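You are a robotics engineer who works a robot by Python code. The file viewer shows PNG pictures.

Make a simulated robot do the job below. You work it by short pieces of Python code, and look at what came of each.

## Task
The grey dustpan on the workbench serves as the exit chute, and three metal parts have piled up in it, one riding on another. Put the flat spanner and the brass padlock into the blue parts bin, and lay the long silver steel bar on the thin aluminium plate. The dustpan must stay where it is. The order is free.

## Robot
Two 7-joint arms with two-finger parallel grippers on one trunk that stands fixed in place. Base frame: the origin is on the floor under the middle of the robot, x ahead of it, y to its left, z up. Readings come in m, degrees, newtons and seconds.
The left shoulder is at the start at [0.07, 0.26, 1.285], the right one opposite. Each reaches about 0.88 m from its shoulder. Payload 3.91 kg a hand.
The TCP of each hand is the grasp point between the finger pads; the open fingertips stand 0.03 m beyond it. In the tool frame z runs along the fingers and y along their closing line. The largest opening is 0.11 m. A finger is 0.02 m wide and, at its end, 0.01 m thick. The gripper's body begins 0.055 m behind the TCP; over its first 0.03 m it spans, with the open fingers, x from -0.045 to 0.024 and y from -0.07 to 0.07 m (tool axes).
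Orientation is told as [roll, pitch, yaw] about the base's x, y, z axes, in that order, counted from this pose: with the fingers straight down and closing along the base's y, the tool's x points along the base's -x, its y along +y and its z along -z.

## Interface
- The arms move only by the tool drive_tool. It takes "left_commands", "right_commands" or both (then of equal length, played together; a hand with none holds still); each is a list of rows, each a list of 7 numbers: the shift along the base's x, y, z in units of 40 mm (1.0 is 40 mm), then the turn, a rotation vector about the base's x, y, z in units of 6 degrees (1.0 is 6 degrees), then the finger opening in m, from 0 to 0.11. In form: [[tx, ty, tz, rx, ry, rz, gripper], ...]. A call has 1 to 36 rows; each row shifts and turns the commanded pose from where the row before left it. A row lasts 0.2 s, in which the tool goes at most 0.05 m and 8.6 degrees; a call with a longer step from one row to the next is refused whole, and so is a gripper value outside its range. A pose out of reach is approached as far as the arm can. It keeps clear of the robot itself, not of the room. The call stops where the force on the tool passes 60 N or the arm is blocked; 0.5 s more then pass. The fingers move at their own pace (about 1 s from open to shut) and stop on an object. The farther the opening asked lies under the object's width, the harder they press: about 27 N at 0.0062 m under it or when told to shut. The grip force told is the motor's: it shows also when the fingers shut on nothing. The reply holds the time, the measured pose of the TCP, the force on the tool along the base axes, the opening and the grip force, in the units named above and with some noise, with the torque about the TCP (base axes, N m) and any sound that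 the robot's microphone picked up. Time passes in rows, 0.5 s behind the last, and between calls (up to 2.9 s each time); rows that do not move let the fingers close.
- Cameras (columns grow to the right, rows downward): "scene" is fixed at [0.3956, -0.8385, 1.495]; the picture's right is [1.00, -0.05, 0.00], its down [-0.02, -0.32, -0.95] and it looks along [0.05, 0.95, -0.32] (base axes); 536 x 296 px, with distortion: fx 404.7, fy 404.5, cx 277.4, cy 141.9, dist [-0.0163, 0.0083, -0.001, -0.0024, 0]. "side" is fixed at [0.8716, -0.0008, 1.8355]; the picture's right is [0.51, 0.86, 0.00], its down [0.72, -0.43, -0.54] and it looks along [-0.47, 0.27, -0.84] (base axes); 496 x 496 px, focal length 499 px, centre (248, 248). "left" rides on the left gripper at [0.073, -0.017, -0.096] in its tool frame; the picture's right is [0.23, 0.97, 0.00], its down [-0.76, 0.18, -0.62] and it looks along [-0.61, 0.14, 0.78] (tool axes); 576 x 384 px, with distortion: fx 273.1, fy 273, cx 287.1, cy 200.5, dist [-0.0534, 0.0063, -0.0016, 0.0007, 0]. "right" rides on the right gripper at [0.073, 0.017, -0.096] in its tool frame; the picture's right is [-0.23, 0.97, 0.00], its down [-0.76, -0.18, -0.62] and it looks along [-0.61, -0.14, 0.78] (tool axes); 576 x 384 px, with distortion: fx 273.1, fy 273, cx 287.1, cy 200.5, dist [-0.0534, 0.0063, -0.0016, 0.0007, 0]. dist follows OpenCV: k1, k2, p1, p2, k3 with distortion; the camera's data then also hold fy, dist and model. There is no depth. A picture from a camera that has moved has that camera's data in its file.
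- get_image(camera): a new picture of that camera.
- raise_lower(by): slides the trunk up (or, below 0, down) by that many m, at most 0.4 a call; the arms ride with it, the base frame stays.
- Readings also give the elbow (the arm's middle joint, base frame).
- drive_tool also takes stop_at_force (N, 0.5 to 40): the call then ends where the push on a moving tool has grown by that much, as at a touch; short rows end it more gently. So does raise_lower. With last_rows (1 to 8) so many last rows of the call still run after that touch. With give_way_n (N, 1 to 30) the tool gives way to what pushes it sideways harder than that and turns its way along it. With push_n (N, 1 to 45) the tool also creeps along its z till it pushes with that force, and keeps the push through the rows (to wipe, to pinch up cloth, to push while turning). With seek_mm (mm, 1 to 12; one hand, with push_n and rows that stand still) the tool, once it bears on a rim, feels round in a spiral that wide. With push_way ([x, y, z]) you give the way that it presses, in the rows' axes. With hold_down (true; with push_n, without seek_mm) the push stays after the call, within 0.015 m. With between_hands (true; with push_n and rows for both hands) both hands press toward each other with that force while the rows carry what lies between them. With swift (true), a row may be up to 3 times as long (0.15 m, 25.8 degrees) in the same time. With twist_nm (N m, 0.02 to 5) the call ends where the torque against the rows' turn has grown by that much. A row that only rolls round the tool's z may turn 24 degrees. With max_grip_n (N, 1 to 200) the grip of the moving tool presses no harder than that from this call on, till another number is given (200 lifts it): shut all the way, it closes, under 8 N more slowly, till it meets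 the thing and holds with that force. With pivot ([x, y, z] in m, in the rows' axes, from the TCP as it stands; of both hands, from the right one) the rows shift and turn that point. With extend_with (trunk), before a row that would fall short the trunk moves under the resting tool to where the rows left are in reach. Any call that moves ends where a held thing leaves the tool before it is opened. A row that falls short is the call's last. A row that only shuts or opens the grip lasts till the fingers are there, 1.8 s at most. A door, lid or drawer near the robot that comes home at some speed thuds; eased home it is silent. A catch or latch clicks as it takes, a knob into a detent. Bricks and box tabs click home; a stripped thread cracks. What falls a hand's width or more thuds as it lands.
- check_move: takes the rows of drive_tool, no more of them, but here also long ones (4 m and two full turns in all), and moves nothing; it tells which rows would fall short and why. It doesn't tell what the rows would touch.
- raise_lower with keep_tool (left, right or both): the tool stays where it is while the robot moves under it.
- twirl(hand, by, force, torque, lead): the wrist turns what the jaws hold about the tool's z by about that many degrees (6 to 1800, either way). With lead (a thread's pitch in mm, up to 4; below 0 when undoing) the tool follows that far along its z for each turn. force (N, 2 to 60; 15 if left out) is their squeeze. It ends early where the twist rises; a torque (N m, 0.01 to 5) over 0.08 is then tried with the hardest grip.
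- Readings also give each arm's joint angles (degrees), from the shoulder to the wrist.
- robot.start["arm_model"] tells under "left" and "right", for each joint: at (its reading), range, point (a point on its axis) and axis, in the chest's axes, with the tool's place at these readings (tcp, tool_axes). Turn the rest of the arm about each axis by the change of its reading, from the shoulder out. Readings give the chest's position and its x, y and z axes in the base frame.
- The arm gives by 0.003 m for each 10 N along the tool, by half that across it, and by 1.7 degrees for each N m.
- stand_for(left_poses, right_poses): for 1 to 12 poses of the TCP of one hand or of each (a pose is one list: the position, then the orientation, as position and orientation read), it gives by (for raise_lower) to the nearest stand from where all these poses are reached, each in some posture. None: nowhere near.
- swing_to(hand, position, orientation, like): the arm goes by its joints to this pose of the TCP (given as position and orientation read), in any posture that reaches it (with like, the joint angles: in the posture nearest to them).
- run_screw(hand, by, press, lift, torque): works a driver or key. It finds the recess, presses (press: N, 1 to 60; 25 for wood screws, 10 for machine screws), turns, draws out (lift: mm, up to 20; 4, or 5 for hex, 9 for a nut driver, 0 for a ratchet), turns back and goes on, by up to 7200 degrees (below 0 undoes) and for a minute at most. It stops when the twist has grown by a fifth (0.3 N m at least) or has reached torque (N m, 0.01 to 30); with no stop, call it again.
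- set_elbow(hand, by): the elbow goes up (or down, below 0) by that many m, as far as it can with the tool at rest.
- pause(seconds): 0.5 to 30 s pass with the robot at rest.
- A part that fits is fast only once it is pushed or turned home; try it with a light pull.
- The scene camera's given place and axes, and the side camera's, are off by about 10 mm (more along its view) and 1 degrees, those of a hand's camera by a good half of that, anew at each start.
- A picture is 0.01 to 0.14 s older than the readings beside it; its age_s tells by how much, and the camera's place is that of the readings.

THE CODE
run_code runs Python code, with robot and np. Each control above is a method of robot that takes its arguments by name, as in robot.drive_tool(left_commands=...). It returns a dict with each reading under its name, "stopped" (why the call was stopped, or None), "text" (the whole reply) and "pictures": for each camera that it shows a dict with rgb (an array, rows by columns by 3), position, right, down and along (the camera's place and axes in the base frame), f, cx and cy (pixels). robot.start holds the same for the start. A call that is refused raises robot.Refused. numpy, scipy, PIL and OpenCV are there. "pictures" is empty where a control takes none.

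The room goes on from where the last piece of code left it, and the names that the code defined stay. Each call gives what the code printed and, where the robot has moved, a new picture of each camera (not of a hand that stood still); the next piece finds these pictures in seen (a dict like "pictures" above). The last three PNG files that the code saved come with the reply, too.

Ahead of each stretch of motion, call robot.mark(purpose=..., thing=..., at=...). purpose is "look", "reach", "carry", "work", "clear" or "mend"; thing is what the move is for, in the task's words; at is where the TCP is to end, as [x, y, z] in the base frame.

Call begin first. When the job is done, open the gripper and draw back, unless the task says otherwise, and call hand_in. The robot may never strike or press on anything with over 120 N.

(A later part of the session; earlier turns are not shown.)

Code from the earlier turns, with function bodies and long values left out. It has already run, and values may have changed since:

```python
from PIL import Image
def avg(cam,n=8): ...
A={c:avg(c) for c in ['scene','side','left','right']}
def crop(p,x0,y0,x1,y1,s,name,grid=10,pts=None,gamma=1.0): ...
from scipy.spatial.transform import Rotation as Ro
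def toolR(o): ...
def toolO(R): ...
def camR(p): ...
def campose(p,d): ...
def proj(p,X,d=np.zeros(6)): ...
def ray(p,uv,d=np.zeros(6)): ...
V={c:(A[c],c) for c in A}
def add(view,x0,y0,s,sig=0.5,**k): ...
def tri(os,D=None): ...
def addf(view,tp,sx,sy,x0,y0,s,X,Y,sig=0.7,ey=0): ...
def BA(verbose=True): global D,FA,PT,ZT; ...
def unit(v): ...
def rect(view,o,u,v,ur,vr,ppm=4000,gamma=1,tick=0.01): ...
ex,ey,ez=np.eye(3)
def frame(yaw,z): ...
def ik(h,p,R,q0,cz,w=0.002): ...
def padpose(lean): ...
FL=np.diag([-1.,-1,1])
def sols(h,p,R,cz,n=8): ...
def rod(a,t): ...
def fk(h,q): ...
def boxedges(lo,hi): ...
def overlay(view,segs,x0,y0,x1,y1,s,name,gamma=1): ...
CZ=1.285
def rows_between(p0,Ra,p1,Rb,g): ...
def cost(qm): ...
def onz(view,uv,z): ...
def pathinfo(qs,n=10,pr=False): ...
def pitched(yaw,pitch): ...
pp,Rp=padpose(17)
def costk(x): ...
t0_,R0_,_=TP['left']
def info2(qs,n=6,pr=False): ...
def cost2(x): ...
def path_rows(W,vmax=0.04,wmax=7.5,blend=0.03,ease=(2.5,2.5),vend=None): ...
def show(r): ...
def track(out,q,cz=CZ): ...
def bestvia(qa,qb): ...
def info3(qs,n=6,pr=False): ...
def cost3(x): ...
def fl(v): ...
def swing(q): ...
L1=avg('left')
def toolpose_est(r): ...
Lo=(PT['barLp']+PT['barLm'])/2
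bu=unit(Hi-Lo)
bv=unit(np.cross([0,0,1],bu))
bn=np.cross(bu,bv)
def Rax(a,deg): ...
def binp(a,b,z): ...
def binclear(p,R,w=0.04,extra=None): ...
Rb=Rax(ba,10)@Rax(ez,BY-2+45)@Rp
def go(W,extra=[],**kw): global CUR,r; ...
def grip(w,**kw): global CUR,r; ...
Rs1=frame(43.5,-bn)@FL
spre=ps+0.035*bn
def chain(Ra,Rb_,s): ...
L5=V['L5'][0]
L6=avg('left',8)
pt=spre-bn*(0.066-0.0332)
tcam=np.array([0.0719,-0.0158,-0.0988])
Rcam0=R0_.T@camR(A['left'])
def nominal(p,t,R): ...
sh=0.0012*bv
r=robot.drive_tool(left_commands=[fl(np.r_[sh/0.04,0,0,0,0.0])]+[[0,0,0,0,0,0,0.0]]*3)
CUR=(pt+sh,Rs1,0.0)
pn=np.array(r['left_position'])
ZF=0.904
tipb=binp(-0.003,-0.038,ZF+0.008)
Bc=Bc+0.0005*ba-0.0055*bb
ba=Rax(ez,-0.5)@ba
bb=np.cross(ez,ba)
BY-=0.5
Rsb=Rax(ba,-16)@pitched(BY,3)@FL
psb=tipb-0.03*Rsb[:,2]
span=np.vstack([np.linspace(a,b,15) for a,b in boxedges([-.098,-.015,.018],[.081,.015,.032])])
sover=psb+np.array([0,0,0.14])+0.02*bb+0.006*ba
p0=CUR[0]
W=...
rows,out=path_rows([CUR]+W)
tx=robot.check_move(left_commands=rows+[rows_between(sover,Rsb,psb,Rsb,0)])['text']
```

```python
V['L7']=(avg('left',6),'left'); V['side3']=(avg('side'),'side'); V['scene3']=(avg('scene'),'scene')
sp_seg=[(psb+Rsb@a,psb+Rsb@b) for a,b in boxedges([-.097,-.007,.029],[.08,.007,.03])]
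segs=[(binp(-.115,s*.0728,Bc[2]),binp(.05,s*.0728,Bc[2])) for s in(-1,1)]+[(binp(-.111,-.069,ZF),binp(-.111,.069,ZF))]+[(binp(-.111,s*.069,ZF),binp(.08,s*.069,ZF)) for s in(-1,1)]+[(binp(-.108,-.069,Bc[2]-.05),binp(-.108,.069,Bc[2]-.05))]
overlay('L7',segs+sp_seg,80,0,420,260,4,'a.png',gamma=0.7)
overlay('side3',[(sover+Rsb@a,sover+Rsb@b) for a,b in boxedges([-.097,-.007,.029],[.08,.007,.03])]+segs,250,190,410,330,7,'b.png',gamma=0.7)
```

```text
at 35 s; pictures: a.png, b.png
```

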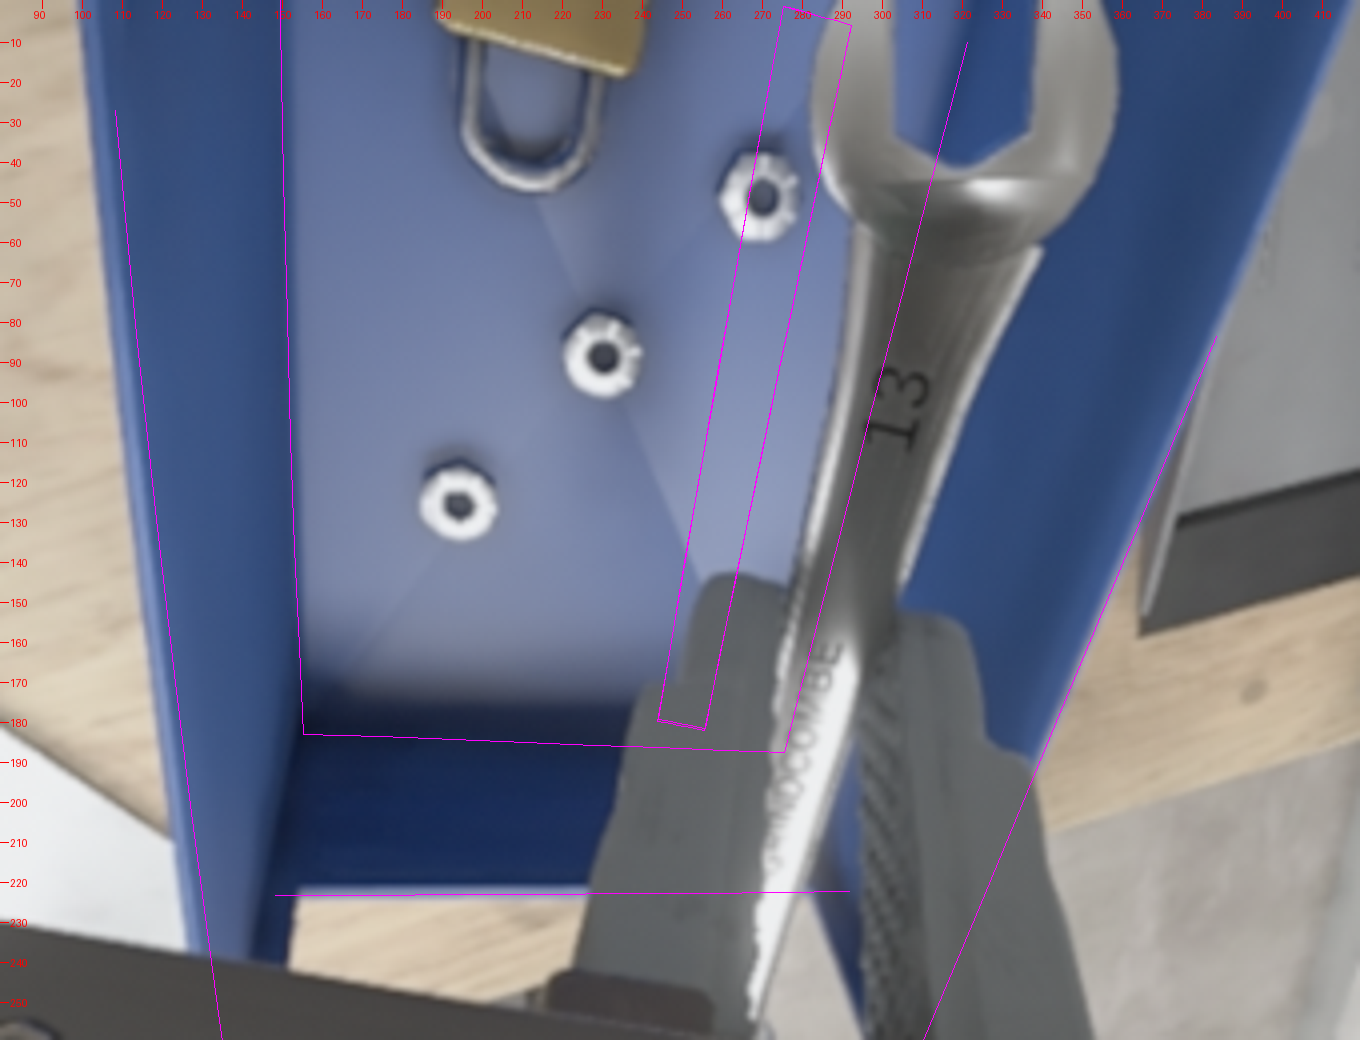

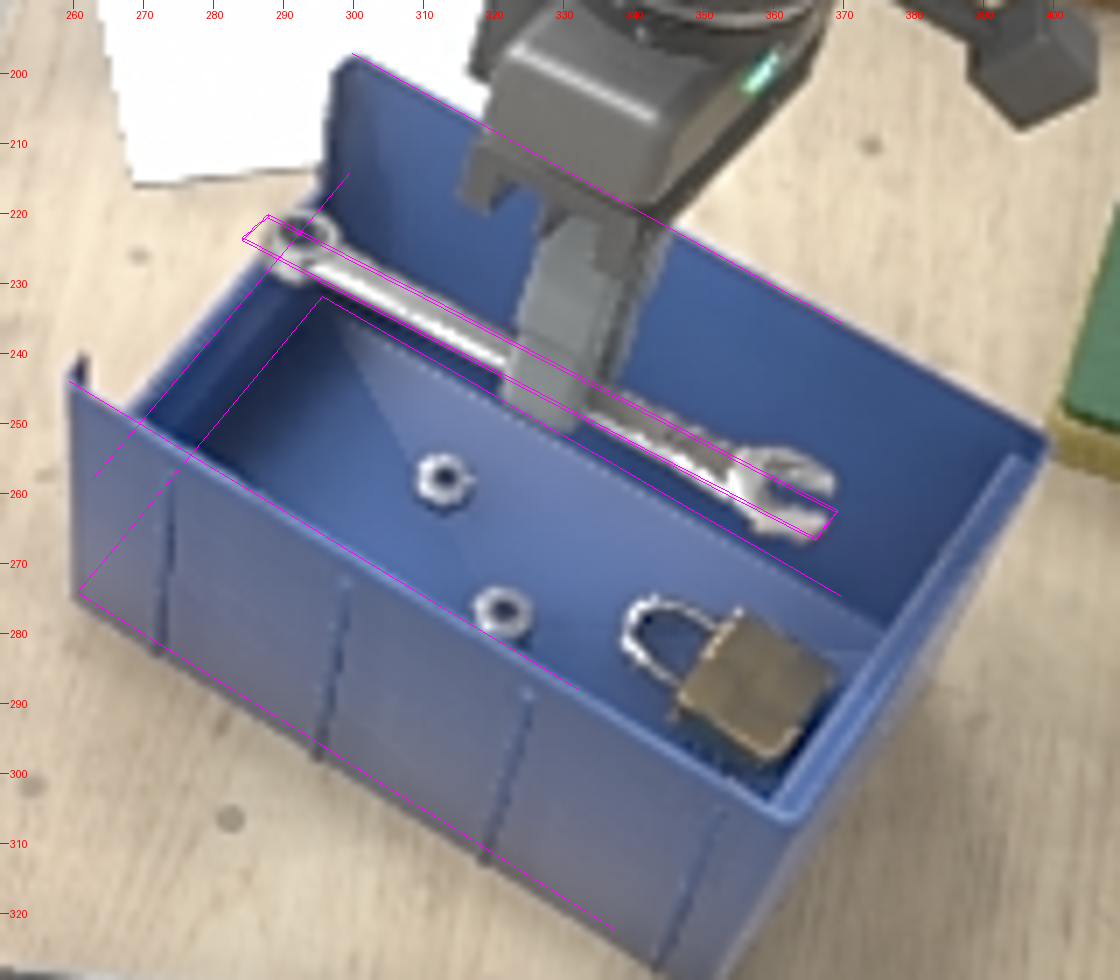

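```python
psb=psb+0.005*ba+0.0005*bb
cl=[float(binclear(psb+(sover-psb)*s,Rsb,0.022,span)) for s in np.linspace(0,1,10)]; print(cl)
assert min(cl)>0.006
robot.mark(purpose='carry',thing='flat spanner',at=fl(psb))
go([(psb+(sover-psb)*0.14,Rsb,0,0.026),(psb,Rsb,0,0.007)])
if not r['stopped'] and np.linalg.norm(np.array(r['left_position'])-psb)<0.004 and np.linalg.norm(r['left_contact_force'])<2.5:
    robot.mark(purpose='clear',thing='flat spanner',at=fl(sover))
    grip(0.022)
```

```text
[0.0081, 0.0103, 0.0115, 0.0116, 0.0119, 0.014, 0.0186, 0.0184, 0.0218, 0.0329]
stopped: None | t 37.6
  left_position [0.5093, 0.3797, 0.9418]
  left_orientation [15.8, 2.7, -155.9]
  left_contact_force [0.6, 0.3, 0.1]
  left_moment [-0.01, 0.01, 0.03]
  left_width 0.0133
  left_finger_force 27.1
  left_joint angles [98.9, 57.3, -123.1, 103.6, -48.3, 2.1, -21.5]
  left_elbow [0.2989, 0.5632, 1.301]
  chest position [0.0001, 0.0004, 1.2821]
  > left joints allow a turn about the tool's z of: [150.0, -200.0]
  rows 11 err mm [ 2.1684 -0.2812  1.0017] deg [ 0.126   0.2579 -0.128 ]
stopped: None | t 38.1
  left_position [0.5095, 0.3798, 0.9416]
  left_orientation [15.8, 2.7, -155.9]
  left_contact_force [0.9, 0.3, 0.7]
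  left_moment [0.0, 0.01, -0.01]
  left_width 0.0221
  left_finger_force 0.1
  left_joint angles [98.9, 57.2, -123.1, 103.5, -48.3, 2.1, -21.5]
  left_elbow [0.2989, 0.5632, 1.301]
  chest position [0.0001, 0.0004, 1.2821]
  > left joints allow a turn about the tool's z of: [150.0, -200.0]
at 38 s; pictures: scene, left, side
```

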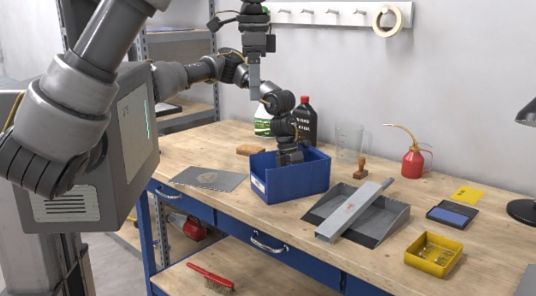

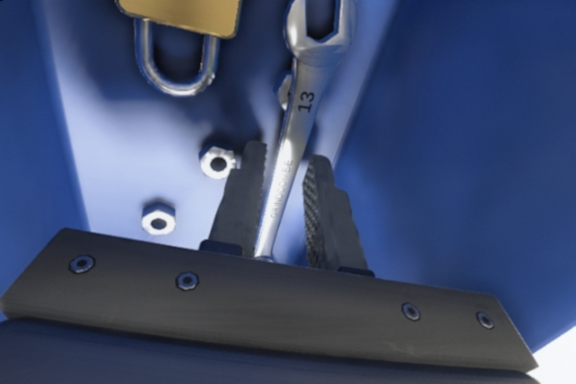

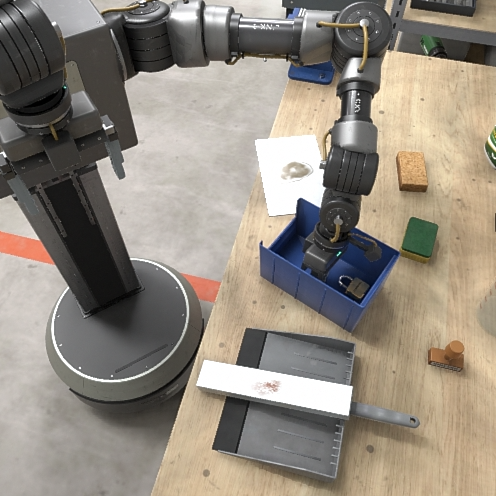

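```python
Rg=frame(45.0,-bn)@FL; pg=Lo+0.140*bu+0.001*bv+0.013*bn
W=[(psb+[0,0,0.014]+0.001*bb,Rsb,0.022,0.012),(sover+[0,0,0.005],Rsb,0.024,0.035),(np.array([0.585,0.26,1.09]),chain(Rsb,Rg,0.7),0.065),(pg+0.07*bn,Rg,0.078,0.035),(pg+0.02*bn,Rg,0.078,0.022),(pg,Rg,0.078,0.012)]
rows,out=path_rows([CUR]+W); print(len(rows),[float(binclear(p,R,g)) for p,R,g in out])
Pc=np.mean([PT[k] for k in('p1','p2','p3','p4')],0); pa=PT['p3']+PT['p4']-PT['p1']-PT['p2']; pa[2]=0; pa=unit(pa); pb_=np.cross(ez,pa); PY=np.degrees(np.arctan2(pa[1],pa[0])); print(Pc,PY)
Rpl=frame(PY,-ez)@FL; ppl=np.r_[Pc[:2],0.939]
seq=[(pg,Rg),(pg+[0,0,0.15],Rg),(np.array([0.45,0.36,1.11]),chain(Rg,Rpl,0.6)),(ppl+[0,0,0.16],Rpl),(ppl,Rpl)]
tx=robot.check_move(left_commands=rows+[rows_between(*a,*b,0.05) for a,b in zip(seq[:-1],seq[1:])])['text']; print(tx)
if tx.startswith('every') and min(binclear(p,R,g) for p,R,g in out)>0.006:
    robot.mark(purpose='reach',thing='long silver steel bar',at=fl(pg))
    go(W)
```

```text
20 [0.0081, 0.0083, 0.0092, 0.018, 0.0221, 0.0265, 0.0312, 0.0364, 0.0343, 0.0293, 0.039, 0.0579, 0.0803, 0.105, 0.1281, 0.1412, 0.1441, 0.1428, 0.1411, 0.1404, 0.1403]
[0.2143 0.5154 0.9016] -23.338158840729104
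left hand would fall short: row 23, 24 (row 23: joint 3, 4, 5 at its end (1 is at the shoulder); short by 0.117 m and 11.0 degrees; another posture of the arm reaches the last pose; with extend_with the robot looks for a place from which the rows are in reach)
at 38 s; pictures: scene, side
```

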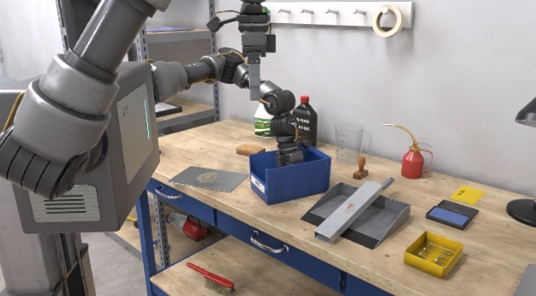

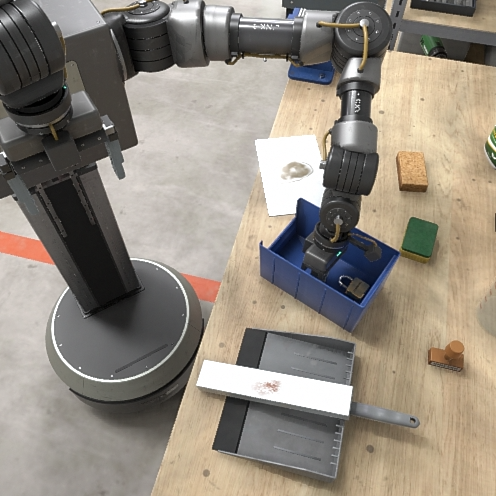

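```python
def ck(seq,pr=True):
    tx=robot.check_move(left_commands=[rows_between(*a[:2],*b[:2],0.05) for a,b in zip(seq[:-1],seq[1:])])['text']; return tx
qn=np.array(r['left_joint angles'])
def sim(seq,q,cz=CZ):
    for a,b in zip(seq[:-1],seq[1:]):
        for s in np.linspace(0,1,5)[1:]:
            q,e,el=ik('left',a[0]+(b[0]-a[0])*s,chain(a[1],b[1],s),q,cz,0.02)
        print('   ',q.round(0),round(e,1),el.round(2))
for rel in (0,-11.5,-20):
    Rg=pitched(45,11.5+rel)@FL; Rpl=pitched(PY,rel)@FL
    cg=Lo+0.14*bu+0.001*bv-0.007*bn; pg=cg-0.02*Rg[:,2]; ppl=np.r_[Pc[:2],0.919]-0.02*Rpl[:,2]
    head=[CUR[:2],(sover,Rsb),(pg+0.07*bn,Rg),(pg,Rg),(pg+[0,0,0.14],Rg)]
    for name,tail in (('over',[(np.array([0.42,0.40,1.09]),chain(Rg,Rpl,0.8)),(ppl+[0,0.02,0.15],Rpl),(ppl,Rpl)]),
                      ('wide',[(np.array([0.45,0.48,1.09]),chain(Rg,Rpl,0.8)),(ppl+[0.03,0.10,0.14],Rpl),(ppl+[0,0.03,0.04],Rpl),(ppl,Rpl)])):
        print(rel,name,ck(head+tail)); sim((head+tail)[3:],np.array([99,5,-130,67,-60,12,19.]))
```

```text
0 over left hand would fall short: row 6, 7 (row 6: joint 3, 5 at its end (1 is at the shoulder); short by 0.132 m and 8.0 degrees; another posture of the arm reaches the last pose; with extend_with the robot looks for a place from which the rows are in reach)
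    [ 114.    7. -127.   71.  -69.   22.   17.] 0.0 [0.42 0.28 1.42]
    [ 133.   56. -137.  126.  -69.   11.  -37.] 0.0 [0.25 0.56 1.43]
    [ 136.   71. -144.  141.  -81.    9.  -50.] 122.8 [0.19 0.61 1.37]
    [  83.  100. -107.  134.  -72.  -15.  -82.] 0.0 [0.03 0.64 1.28]
0 wide left hand would fall short: row 6, 7, 8 (row 6: joint 3, 5 at its end (1 is at the shoulder); short by 0.16 m and 9.0 degrees; another posture of the arm reaches the last pose; with extend_with the robot looks for a place from which the rows are in reach)
    [ 114.    7. -127.   71.  -69.   22.   17.] 0.0 [0.42 0.28 1.42]
    [ 136.   59. -144.  111.  -70.   14.  -56.] 0.0 [0.23 0.58 1.42]
    [ 132.   85. -144.   99.  -81.    8. -101.] 131.2 [0.13 0.64 1.3 ]
    [ 86. 105. -98. 132. -81.  -7. -86.] 0.0 [0.   0.63 1.29]
    [  83.  100. -106.  134.  -72.  -15.  -82.] 0.0 [0.03 0.64 1.28]
-11.5 over left hand would fall short: row 6, 7 (row 6: joint 3, 5 at its end (1 is at the shoulder); short by 0.12 m and 7.0 degrees; another posture of the arm reaches the last pose; with extend_with the robot looks for a place from which the rows are in reach)
    [ 112.    7. -129.   62.  -68.   36.    9.] 0.0 [0.43 0.28 1.41]
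    [ 132.   48. -141.  118.  -70.   22.  -40.] 0.0 [0.29 0.53 1.45]
    [ 133.   65. -144.  141.  -81.   14.  -47.] 112.0 [0.22 0.59 1.39]
    [ 118.   87. -144.  132.  -81.  -12.  -70.] 6.3 [0.11 0.64 1.28]
-11.5 wide left hand would fall short: row 6, 7, 8 (row 6: joint 3, 5 at its end (1 is at the shoulder); short by 0.16 m and 9.0 degrees; another posture of the arm reaches the last pose; with extend_with the robot looks for a place from which the rows are in reach)
    [ 112.    7. -129.   62.  -68.   36.    9.] 0.0 [0.43 0.28 1.41]
    [ 131.   51. -144.  102.  -75.   23.  -60.] 0.0 [0.28 0.54 1.43]
    [ 127.   80. -144.  101.  -81.    7.  -95.] 128.6 [0.15 0.63 1.31]
    [ 119.   84. -144.  126.  -81.   -7.  -73.] 49.2 [0.13 0.63 1.29]
    [ 118.   87. -144.  132.  -81.  -12.  -70.] 6.3 [0.11 0.64 1.28]
-20 over left hand would fall short: row 6, 7 (row 6: joint 3, 5 at its end (1 is at the shoulder); short by 0.118 m and 7.0 degrees; another posture of the arm reaches the last pose; with extend_with the robot looks for a place from which the rows are in reach)
    [ 111.    5. -135.   54.  -65.   50.    5.] 0.0 [0.43 0.27 1.4 ]
    [ 130.   42. -144.  112.  -70.   31.  -44.] 0.0 [0.31 0.5  1.45]
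    [ 131.   61. -144.  141.  -81.   17.  -44.] 106.1 [0.24 0.58 1.4 ]
    [ 113.   79. -144.  129.  -81.   -7.  -65.] 0.4 [0.17 0.63 1.3 ]
-20 wide left hand would fall short: row 6, 7 (row 6: joint 3, 5 at its end (1 is at the shoulder); short by 0.178 m and 10.0 degrees; another posture of the arm reaches the last pose; with extend_with the robot looks for a place from which the rows are in reach)
    [ 111.    5. -135.   54.  -65.   50.    5.] 0.0 [0.43 0.27 1.4 ]
    [ 126.   46. -144.   95.  -80.   30.  -64.] 0.0 [0.31 0.52 1.43]
    [ 124.   77. -144.  101.  -81.    7.  -92.] 129.5 [0.17 0.62 1.32]
    [ 115.   78. -144.  124.  -81.   -3.  -70.] 44.8 [0.17 0.63 1.3 ]
    [ 113.   79. -144.  129.  -81.   -7.  -65.] 0.4 [0.17 0.63 1.3 ]
at 38 s; pictures: scene, side
```

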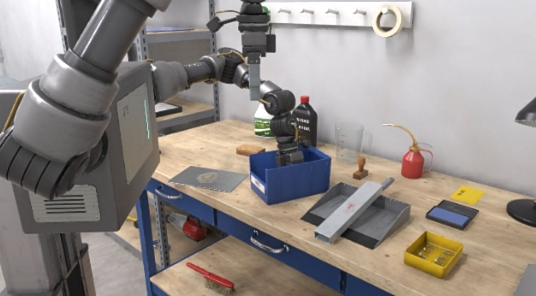

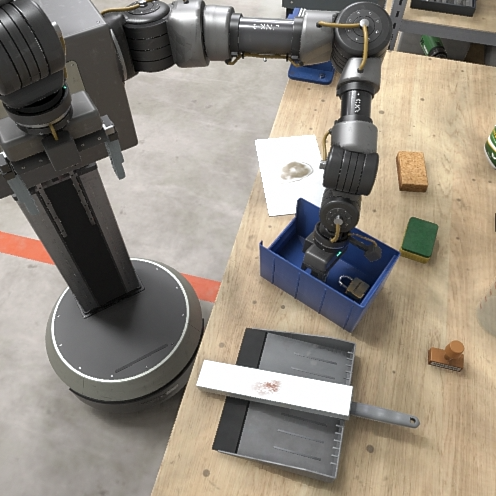

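```python
for rel in (0,-11.5):
    Rg=pitched(45,11.5+rel)@FL; Rpl=pitched(PY,rel)@FL
    cg=Lo+0.14*bu+0.001*bv-0.007*bn; pg=cg-0.02*Rg[:,2]; ppl=np.r_[Pc[:2],0.919]-0.02*Rpl[:,2]
    head=[CUR[:2],(sover,Rsb),(pg+0.07*bn,Rg),(pg,Rg)]
    dz=np.array([0,0,0.135])
    for name,tail in (('over',[(np.array([0.42,0.37,1.085]),chain(Rg,Rpl,0.8)),(np.array([0.29,0.46,1.08]),Rpl),(ppl+[0,0.0,0.11],Rpl),(ppl,Rpl)]),
                      ('near',[(np.array([0.42,0.28,1.085]),chain(Rg,Rpl,0.9)),(np.array([0.29,0.42,1.08]),Rpl),(ppl+[0,0.0,0.11],Rpl),(ppl,Rpl)]),
                      ('wide',[(np.array([0.45,0.46,1.085]),chain(Rg,Rpl,0.8)),(ppl+[0.04,0.03,0.14],Rpl),(ppl+[0,0.0,0.06],Rpl),(ppl,Rpl)])):
        tail=[(p-dz,R) for p,R in tail]
        print(rel,name,ck(head+tail)); sim((head+tail)[3:],np.array([99,5,-130,67,-60,12,19.]))
```

```text
0 over every row is in reach
    [ 113.   48. -144.  122.  -51.   -8.  -34.] 0.0 [0.33 0.53 1.37]
    [ 118.   80. -144.  134.  -67.  -14.  -64.] 0.0 [0.16 0.63 1.3 ]
    [ 118.  104. -138.  131.  -78.  -19.  -85.] 0.0 [0.02 0.63 1.23]
    [  84.   84. -144.  117.  -33.  -24.  -93.] 0.0 [0.12 0.63 1.25]
0 near every row is in reach
    [ 109.   34. -138.  125.  -51.   -8.  -25.] 0.0 [0.38 0.46 1.37]
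    [ 114.   71. -144.  139.  -63.  -17.  -53.] 0.0 [0.21 0.61 1.32]
    [ 116.  103. -137.  131.  -77.  -18.  -85.] 0.0 [0.02 0.63 1.24]
    [  84.   84. -144.  117.  -33.  -24.  -93.] 0.0 [0.12 0.63 1.25]
0 wide every row is in reach
    [ 114.   57. -144.  109.  -53.   -0.  -54.] 0.0 [0.28 0.57 1.35]
    [ 115.   99. -129.  125.  -81.  -11.  -88.] 0.0 [0.04 0.64 1.25]
    [ 104.   96. -144.  125.  -56.  -23.  -90.] 0.0 [0.06 0.64 1.26]
    [  84.   84. -144.  117.  -33.  -24.  -93.] 0.0 [0.12 0.63 1.25]
-11.5 over every row is in reach
    [ 111.   42. -144.  115.  -54.    7.  -35.] 0.0 [0.35 0.5  1.37]
    [ 114.   68. -144.  130.  -69.   -6.  -57.] 0.0 [0.23 0.6  1.33]
    [ 113.   87. -144.  129.  -76.  -15.  -72.] 0.0 [0.11 0.64 1.28]
    [  85.   74. -144.  115.  -46.  -21.  -79.] 0.0 [0.19 0.62 1.25]
-11.5 near every row is in reach
    [ 108.   30. -138.  117.  -54.    7.  -27.] 0.0 [0.4  0.43 1.37]
    [ 112.   60. -144.  134.  -65.   -8.  -47.] 0.0 [0.27 0.58 1.34]
    [ 113.   87. -144.  129.  -76.  -15.  -72.] 0.0 [0.11 0.64 1.28]
    [  85.   74. -144.  115.  -46.  -21.  -79.] 0.0 [0.19 0.62 1.25]
-11.5 wide every row is in reach
    [ 111.   49. -144.  100.  -59.   12.  -54.] 0.0 [0.32 0.53 1.36]
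    [ 122.   86. -144.  122.  -81.   -7.  -78.] 1.8 [0.12 0.64 1.29]
    [  99.   81. -144.  123.  -61.  -19.  -76.] 0.0 [0.15 0.63 1.27]
    [  85.   74. -144.  115.  -46.  -21.  -79.] 0.0 [0.19 0.62 1.25]
at 38 s; pictures: scene, side
```

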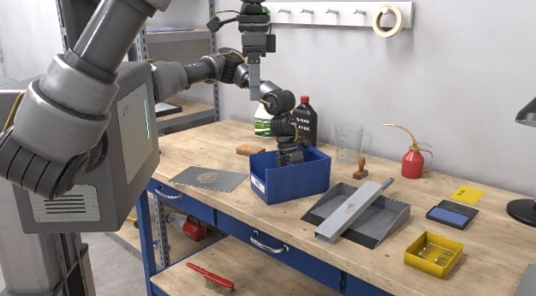

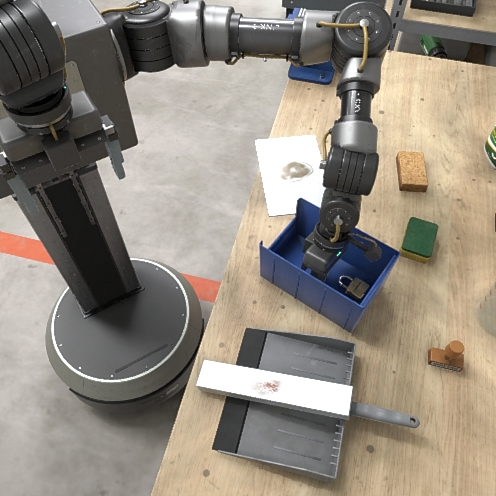

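```python
Rg=pitched(45,0)@FL; com=Lo+0.1405*bu+0.001*bv-0.0095*bn; pg=com+0.0234*ez
W=[(psb+[0,0,0.014]+0.001*bb,Rsb,0.022,0.012),(sover+[0,0,0.005],Rsb,0.024,0.035),(np.array([0.595,0.26,1.09]),chain(Rsb,Rg,0.7),0.065),(pg+0.07*ez,Rg,0.078,0.035),(pg+0.02*ez,Rg,0.078,0.022),(pg,Rg,0.078,0.012)]
rows,out=path_rows([CUR]+W); cl=min(binclear(p,R,g) for p,R,g in out)
tx=robot.check_move(left_commands=rows)['text']; print(tx,cl,pg)
if tx.startswith('every') and cl>0.006:
    robot.mark(purpose='reach',thing='long silver steel bar',at=fl(pg))
    go(W)
    if not r['stopped'] and np.linalg.norm(np.array(r['left_position'])-pg)<0.004 and np.linalg.norm(r['left_contact_force'])<2.5:
        grip(0.0)
```

```text
every row is in reach 0.0081 [0.6534 0.1784 0.964 ]
stopped: None | t 42.2
  left_position [0.6536, 0.179, 0.9653]
  left_orientation [0.0, 0.0, -135.1]
  left_contact_force [0.3, 0.8, 0.0]
  left_moment [-0.02, -0.04, -0.01]
  left_width 0.0769
  left_finger_force 0.0
  left_joint angles [94.7, 8.1, -120.1, 55.3, -67.8, 20.1, 4.8]
  left_elbow [0.447, 0.2881, 1.2987]
  chest position [-0.0005, -0.001, 1.2843]
  > left joints allow a turn about the tool's z of: [190.0, -180.0]
  rows 19 err mm [0.2145 0.6122 1.3019] deg [ 0.   0.  -0.1]
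stopped: None | t 43.3
  left_position [0.6532, 0.1786, 0.9654]
  left_orientation [-0.1, 0.0, -135.1]
  left_contact_force [-1.1, -0.1, 0.1]
  left_moment [-0.03, -0.09, -0.02]
  left_width 0.0521
  left_finger_force 27.0
  left_joint angles [94.8, 8.0, -120.1, 55.1, -67.9, 20.2, 4.7]
  left_elbow [0.4472, 0.2871, 1.2994]
  chest position [-0.0007, -0.0011, 1.2843]
  > left joints allow a turn about the tool's z of: [190.0, -180.0]
at 43 s; pictures: scene, left, side
```

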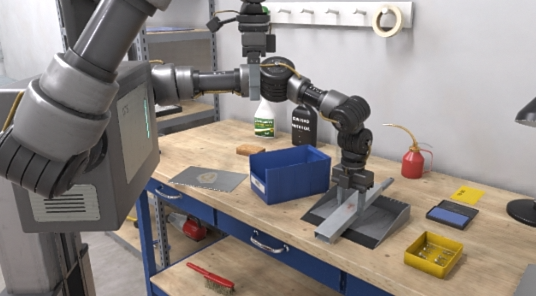

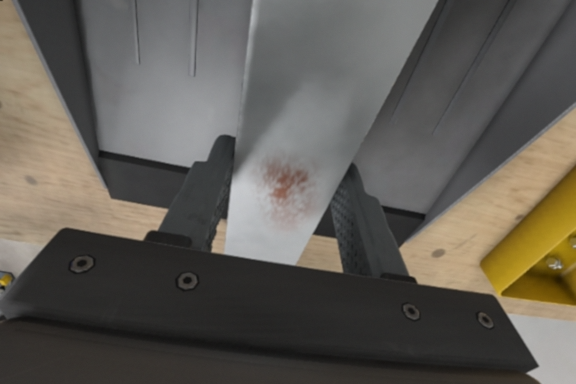

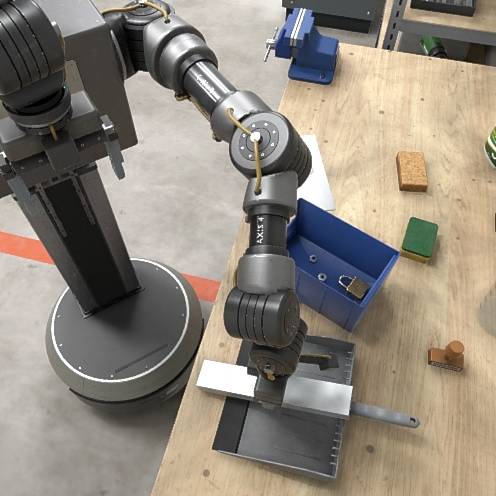

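```python
V['L8']=(avg('left',4),'left')
Rpl=pitched(PY,-11.5)@FL; ppl=np.r_[Pc[:2],0.916]-0.024*Rpl[:,2]
robot.mark(purpose='carry',thing='long silver steel bar',at=fl(ppl))
go([(pg+0.012*ez,Rg,0,0.006)])
print(np.abs(avg('left',4)['rgb']-V['L8'][0]['rgb'])[150:230,255:320].mean())
```

```text
stopped: None | t 45.4
  left_position [0.6556, 0.1778, 0.9775]
  left_orientation [-0.1, 0.0, -135.1]
  left_contact_force [-0.5, -0.5, -5.6]
  left_moment [0.01, -0.03, 0.02]
  left_width 0.0521
  left_finger_force 27.3
  left_joint angles [95.9, 8.0, -119.7, 55.4, -68.8, 20.8, 4.7]
  left_elbow [0.4487, 0.2868, 1.3091]
  chest position [0.0013, 0.0, 1.2846]
  > left joints allow a turn about the tool's z of: [190.0, -180.0]
  rows 5 err mm [ 2.2145 -0.5878  1.5019] deg [ 0.0708  0.0706 -0.1   ]
1.1063141025641026
at 45 s; pictures: scene, left, side
```

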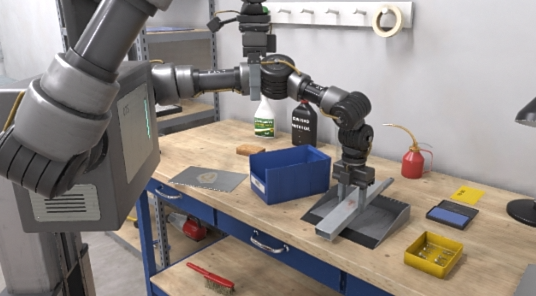

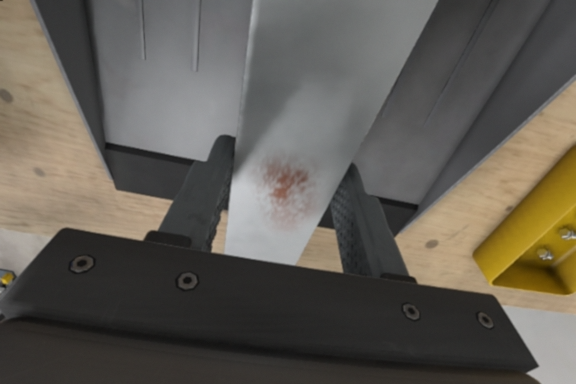

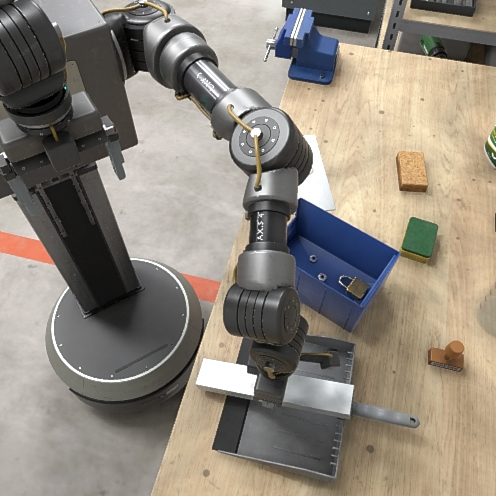

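```python
r=robot.raise_lower(by=0.13); show(r)
CZ=1.285+0.13; CUR=(CUR[0]+0.13*ez,CUR[1],0.0); print(np.array(r['left_position'])-CUR[0])
V['L9']=(avg('left',4),'left'); V['scene4']=(avg('scene'),'scene'); V['side4']=(avg('side'),'side')
print(np.abs(V['L9'][0]['rgb']-V['L8'][0]['rgb'])[150:230,255:320].mean())
Bm=np.c_[bu,bv,bn]
def bar_in_tool(X): return (Lo+np.atleast_2d(X)@Bm.T-pg)@Rg
barE=[(bar_in_tool(a)[0],bar_in_tool(b)[0]) for a,b in boxedges([0,-.0255,-.0225],[.28,.0265,.0015])]
overlay('scene4',[(CUR[0]+Rg@a,CUR[0]+Rg@b) for a,b in barE],305,115,400,205,12,'a.png')
```

```text
stopped: None | t 47.5
  left_position [0.6547, 0.177, 1.1068]
  left_orientation [-0.1, 0.0, -135.1]
  left_contact_force [0.5, 0.3, -7.0]
  left_moment [-0.02, 0.0, 0.0]
  left_width 0.0521
  left_finger_force 27.4
  left_joint angles [96.7, 7.8, -121.8, 56.3, -67.2, 22.1, 6.1]
  left_elbow [0.4472, 0.2869, 1.4397]
  chest position [0.0018, 0.0002, 1.4135]
[ 0.0013 -0.0014  0.0008]
4.666698717948718
at 48 s; pictures: scene, right, left, side, a.png
```

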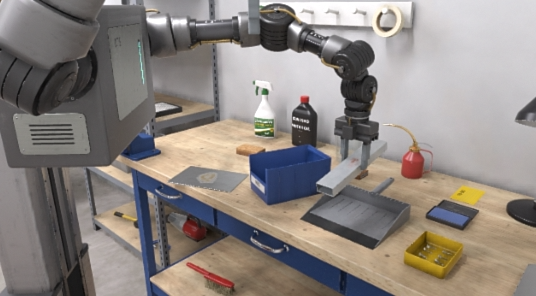

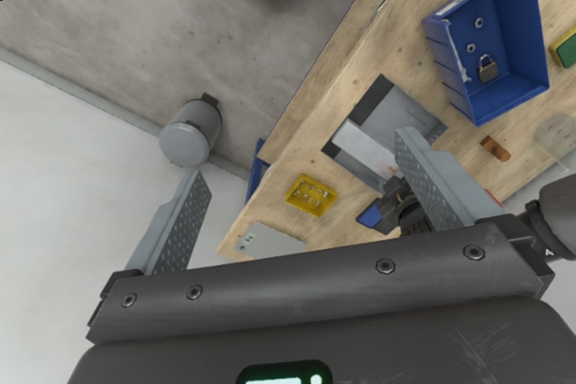

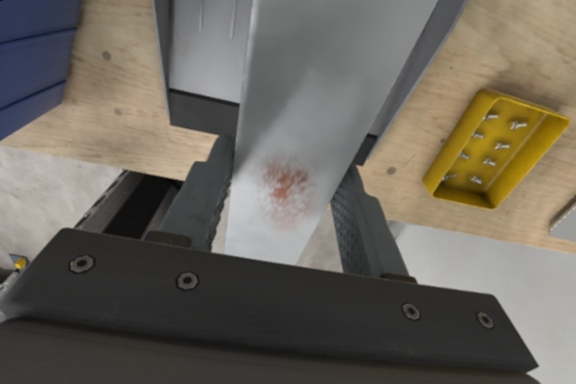

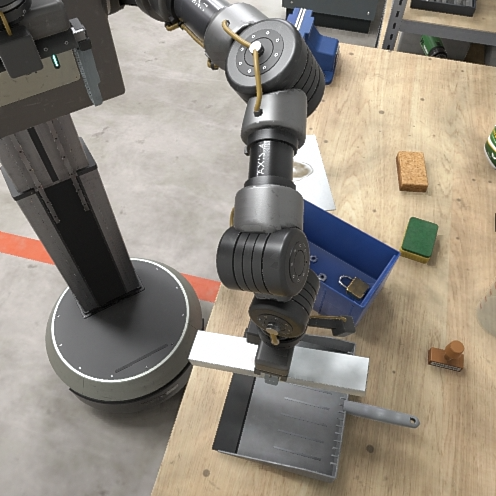

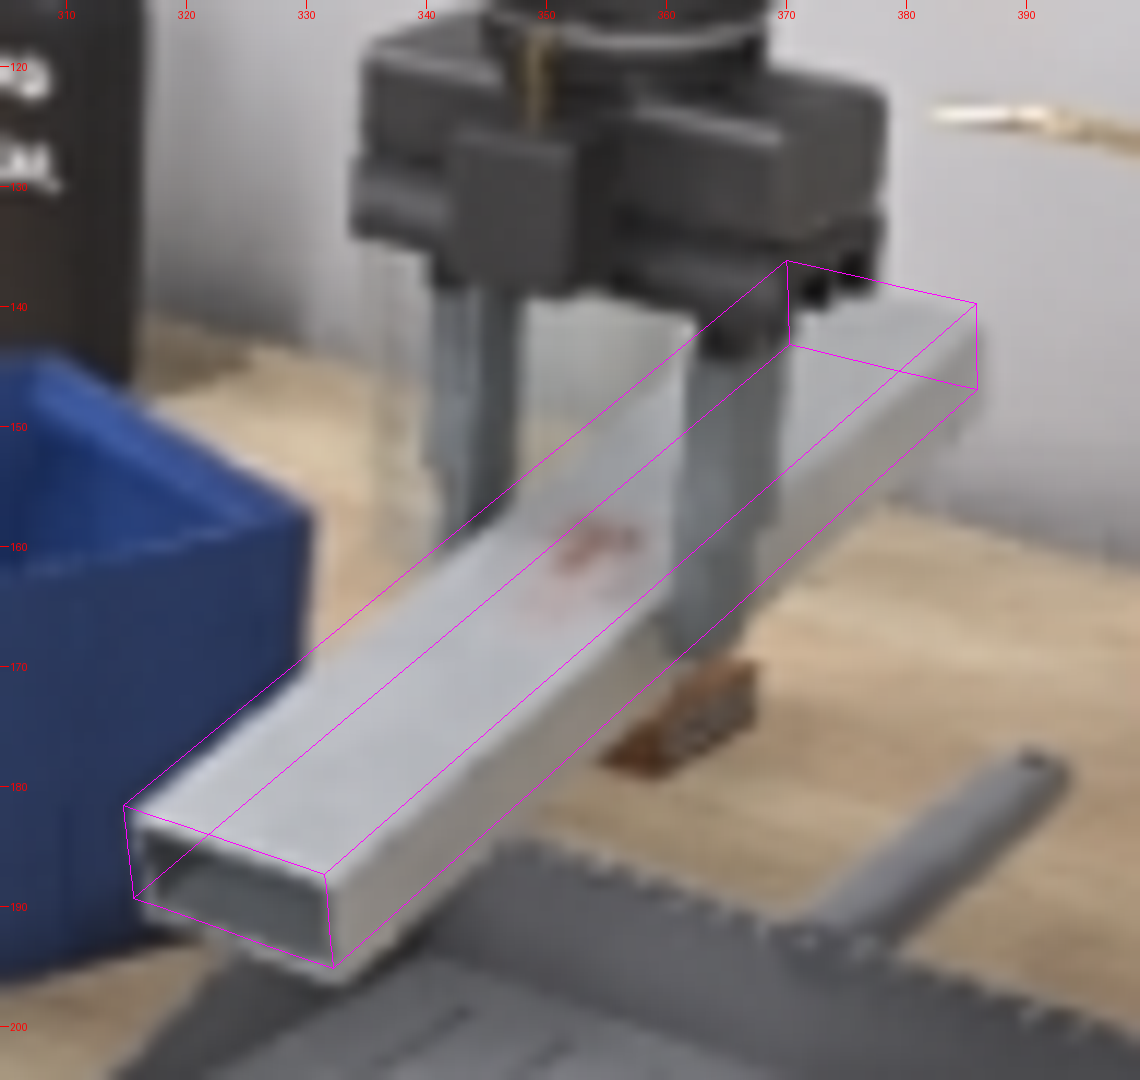

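```python
Pm=np.c_[pa,pb_,ez]; Rpl=Pm@Bm.T@Rg
bc_t=bar_in_tool([0.14,0.0005,-0.026])[0]
ppl=Pc-Rpl@bc_t; print(ppl,toolO(Rpl))
barE=[(bar_in_tool(a)[0],bar_in_tool(b)[0]) for a,b in boxedges([0,-.0255,-.026],[.28,.0265,0])]
barP=np.vstack([np.linspace(a,b,30) for a,b in barE])
def Rbar(yaw,tilt): return Rax(ez,yaw-45)@Rax(bv,11.55-tilt)@Rg
W=[(np.array([0.56,0.255,1.103]),Rbar(18,2),0,0.028),(np.array([0.42,0.37,1.098]),Rbar(-12,0),0,0.03),(np.array([0.28,0.475,1.088]),Rpl,0,0.03),(ppl+[0.005,0,0.10],Rpl,0,0.025),(ppl+[0,0,0.035],Rpl,0,0.02),(ppl+[0,0,0.010],Rpl,0,0.012)]
rows,out=path_rows([CUR]+W,wmax=6,ease=(3,3)); cl=[float(binclear(p,R,0.052,barP)) for p,R,g in out]; print(len(rows),cl)
tx=robot.check_move(left_commands=rows+[[0,0,-0.4,0,0,0,0],[0,0,2.7,0,0,0,0.08]])['text']; print(tx)
q=np.array(r['left_joint angles'])
for p,R,g in out[1::3]: q,e,el=ik('left',p,R,q,CZ,0.02); print(q.round(0),round(e,1),el.round(2))
if tx.startswith('every') and min(cl)>0.02:
    go(W,wmax=6,ease=(3,3))
```

```text
[0.2192 0.5138 0.941 ] [ -0.0007 -11.546  156.6652]
29 [0.1475, 0.145, 0.1381, 0.127, 0.1121, 0.0931, 0.0708, 0.0461, 0.037, 0.0389, 0.0371, 0.0373, 0.0365, 0.035, 0.0336, 0.0319, 0.0303, 0.0286, 0.025, 0.0176, 0.0064, 0.0066, 0.0199, 0.0275, 0.0299, 0.0309, 0.0315, 0.0317, 0.0317, 0.0317]
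every row is in reach
[  97.    9. -122.   58.  -67.   22.    5.] 0.0 [0.45 0.29 1.44]
[  99.   18. -122.   72.  -65.   22.   -3.] 0.0 [0.44 0.35 1.46]
[ 102.   27. -124.   86.  -64.   21.  -16.] 0.0 [0.41 0.41 1.47]
[ 105.   37. -128.  102.  -64.   15.  -28.] 0.0 [0.38 0.47 1.48]
[ 108.   47. -133.  115.  -66.    8.  -40.] 0.0 [0.34 0.52 1.48]
[ 112.   60. -138.  125.  -69.    1.  -49.] 0.0 [0.27 0.58 1.47]
[ 115.   74. -141.  131.  -75.   -6.  -61.] 0.0 [0.19 0.62 1.44]
[ 111.   83. -144.  128.  -73.  -14.  -71.] 0.0 [0.14 0.63 1.41]
[  97.   80. -144.  122.  -59.  -19.  -77.] 0.0 [0.16 0.63 1.4 ]
[  89.   76. -144.  117.  -51.  -20.  -78.] 0.0 [0.18 0.62 1.39]
at 48 s; pictures: scene, side
```

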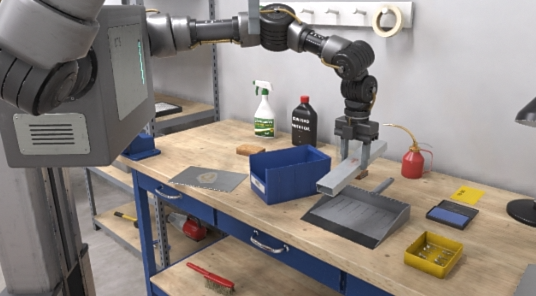

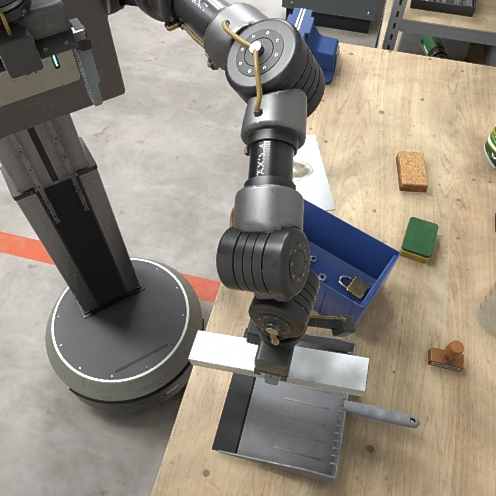

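```python
W=[(np.array([0.56,0.258,1.103]),Rbar(20,2),0,0.028),(np.array([0.42,0.375,1.098]),Rbar(-5,1),0,0.03),(np.array([0.25,0.503,1.085]),Rbar(-17,2),0,0.03),(ppl+[0,0.002,0.10],Rbar(-22,1),0,0.025),(ppl+[0,0,0.035],Rpl,0,0.02),(ppl+[0,0,0.010],Rpl,0,0.012)]
rows,out=path_rows([CUR]+W,wmax=6,ease=(3,3)); cl=[float(binclear(p,R,0.052,barP)) for p,R,g in out]; print(len(rows),cl)
tx=robot.check_move(left_commands=rows+[[0,0,-0.4,0,0,0,0],[0,0,2.7,0,0,0,0.08]])['text']; print(tx)
q=np.array(r['left_joint angles']); em=0
for p,R,g in out[1::2]: q,e,el=ik('left',p,R,q,CZ,0.02); em=max(em,e); print(q.round(0),round(e,1),el.round(2))
if tx.startswith('every') and min(cl)>0.02 and em<1:
    go(W,wmax=6,ease=(3,3))
```

```text
29 [0.1475, 0.1446, 0.1367, 0.124, 0.1077, 0.0871, 0.0649, 0.0422, 0.0366, 0.0391, 0.0364, 0.0378, 0.0378, 0.0339, 0.0328, 0.0322, 0.0312, 0.0294, 0.0286, 0.0257, 0.0178, 0.0181, 0.026, 0.0308, 0.0316, 0.0316, 0.0317, 0.0317, 0.0317, 0.0317]
every row is in reach
[  97.    9. -122.   58.  -67.   22.    6.] 0.0 [0.45 0.29 1.44]
[  98.   15. -121.   67.  -66.   21.    1.] 0.0 [0.44 0.33 1.45]
[ 100.   22. -122.   78.  -65.   22.   -8.] 0.0 [0.43 0.38 1.46]
[ 102.   29. -124.   88.  -64.   20.  -15.] 0.0 [0.41 0.42 1.47]
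[ 104.   36. -126.   99.  -64.   16.  -21.] 0.0 [0.39 0.46 1.47]
[ 106.   43. -129.  108.  -65.   12.  -28.] 0.0 [0.36 0.5  1.48]
[ 108.   51. -132.  116.  -66.    7.  -35.] 0.0 [0.32 0.54 1.48]
[ 111.   59. -135.  123.  -68.    3.  -41.] 0.0 [0.28 0.57 1.47]
[ 114.   69. -138.  128.  -72.   -2.  -49.] 0.0 [0.22 0.61 1.46]
[ 117.   80. -139.  130.  -78.   -6.  -58.] 0.0 [0.16 0.63 1.43]
[ 115.   87. -141.  130.  -78.  -12.  -68.] 0.0 [0.12 0.64 1.41]
[ 107.   85. -144.  126.  -69.  -17.  -74.] 0.0 [0.12 0.64 1.41]
[  97.   80. -144.  122.  -59.  -19.  -77.] 0.0 [0.15 0.63 1.4 ]
[  91.   77. -144.  118.  -52.  -20.  -78.] 0.0 [0.17 0.62 1.39]
[  89.   76. -144.  117.  -50.  -20.  -78.] 0.0 [0.18 0.62 1.39]
at 48 s; pictures: scene, side
```

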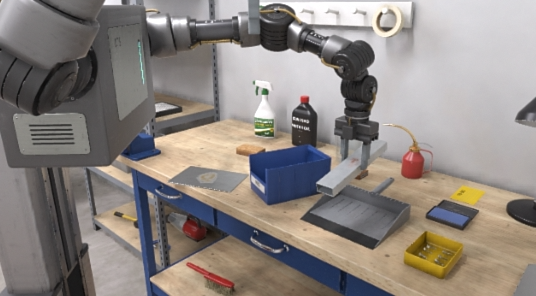

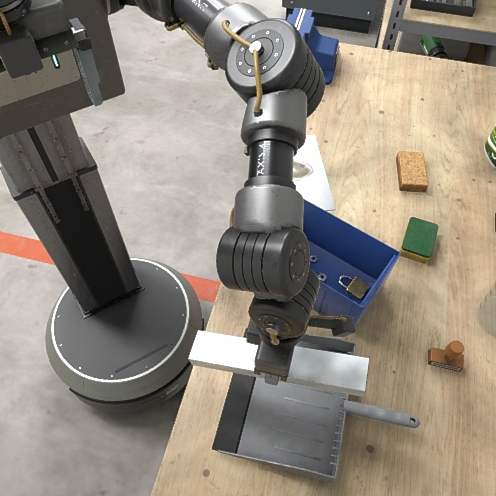

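```python
W=[(np.array([0.56,0.258,1.103]),Rbar(20,2),0,0.028),(np.array([0.42,0.375,1.098]),Rbar(-3,1.5),0,0.03),(np.array([0.25,0.505,1.084]),Rbar(-14,4.5),0,0.03),(ppl+[0,0.004,0.10],Rbar(-19,3),0,0.025),(ppl+[0,0,0.035],Rpl,0,0.02),(ppl+[0,0,0.010],Rpl,0,0.012)]
rows,out=path_rows([CUR]+W,wmax=6,ease=(3,3)); cl=[float(binclear(p,R,0.052,barP)) for p,R,g in out]; print(len(rows),cl)
tx=robot.check_move(left_commands=rows+[[0,0,-0.4,0,0,0,0],[0,0,2.7,0,0,0,0.08]])['text']; print(tx)
q=np.array(r['left_joint angles']); em=0
for p,R,g in out[1::2]: q,e,el=ik('left',p,R,q,CZ,0.02); em=max(em,e)
print(em)
if tx.startswith('every') and min(cl)>0.02 and em<1:
    robot.mark(purpose='carry',thing='long silver steel bar',at=fl(ppl))
    go(W,wmax=6,ease=(3,3))
    V['scene5']=(avg('scene'),'scene'); V['side5']=(avg('side'),'side')
    sg=[(CUR[0]+Rpl@a,CUR[0]+Rpl@b) for a,b in barE]
    overlay('scene5',sg,155,135,265,205,11,'a.png'); overlay('side5',sg,235,115,355,235,8,'b.png')
```

```text
29 [0.1475, 0.1446, 0.1367, 0.124, 0.1077, 0.0871, 0.065, 0.0424, 0.0363, 0.0393, 0.0361, 0.038, 0.0381, 0.0333, 0.0324, 0.0327, 0.031, 0.0303, 0.0311, 0.0302, 0.0246, 0.0237, 0.0278, 0.031, 0.0313, 0.0314, 0.0316, 0.0317, 0.0317, 0.0317]
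every row is in reach
0.004310046606896186
stopped: None | t 54.2
  left_position [0.2203, 0.5132, 0.952]
  left_orientation [0.2, -11.5, 156.9]
  left_contact_force [0.3, -1.1, -6.2]
  left_moment [-0.01, -0.04, 0.02]
  left_width 0.0521
  left_finger_force 27.7
  left_joint angles [75.4, 79.0, -125.1, 117.5, -57.3, -21.3, -78.6]
  left_elbow [0.1598, 0.6269, 1.3738]
  chest position [0.0008, 0.0015, 1.4133]
  > left joints allow a turn about the tool's z of: [90.0, -250.0]
  rows 29 err mm [ 1.0823 -0.6086  0.9822] deg [-0.1989  0.0352  0.2749]
at 54 s; pictures: scene, left, side, a.png, b.png
```

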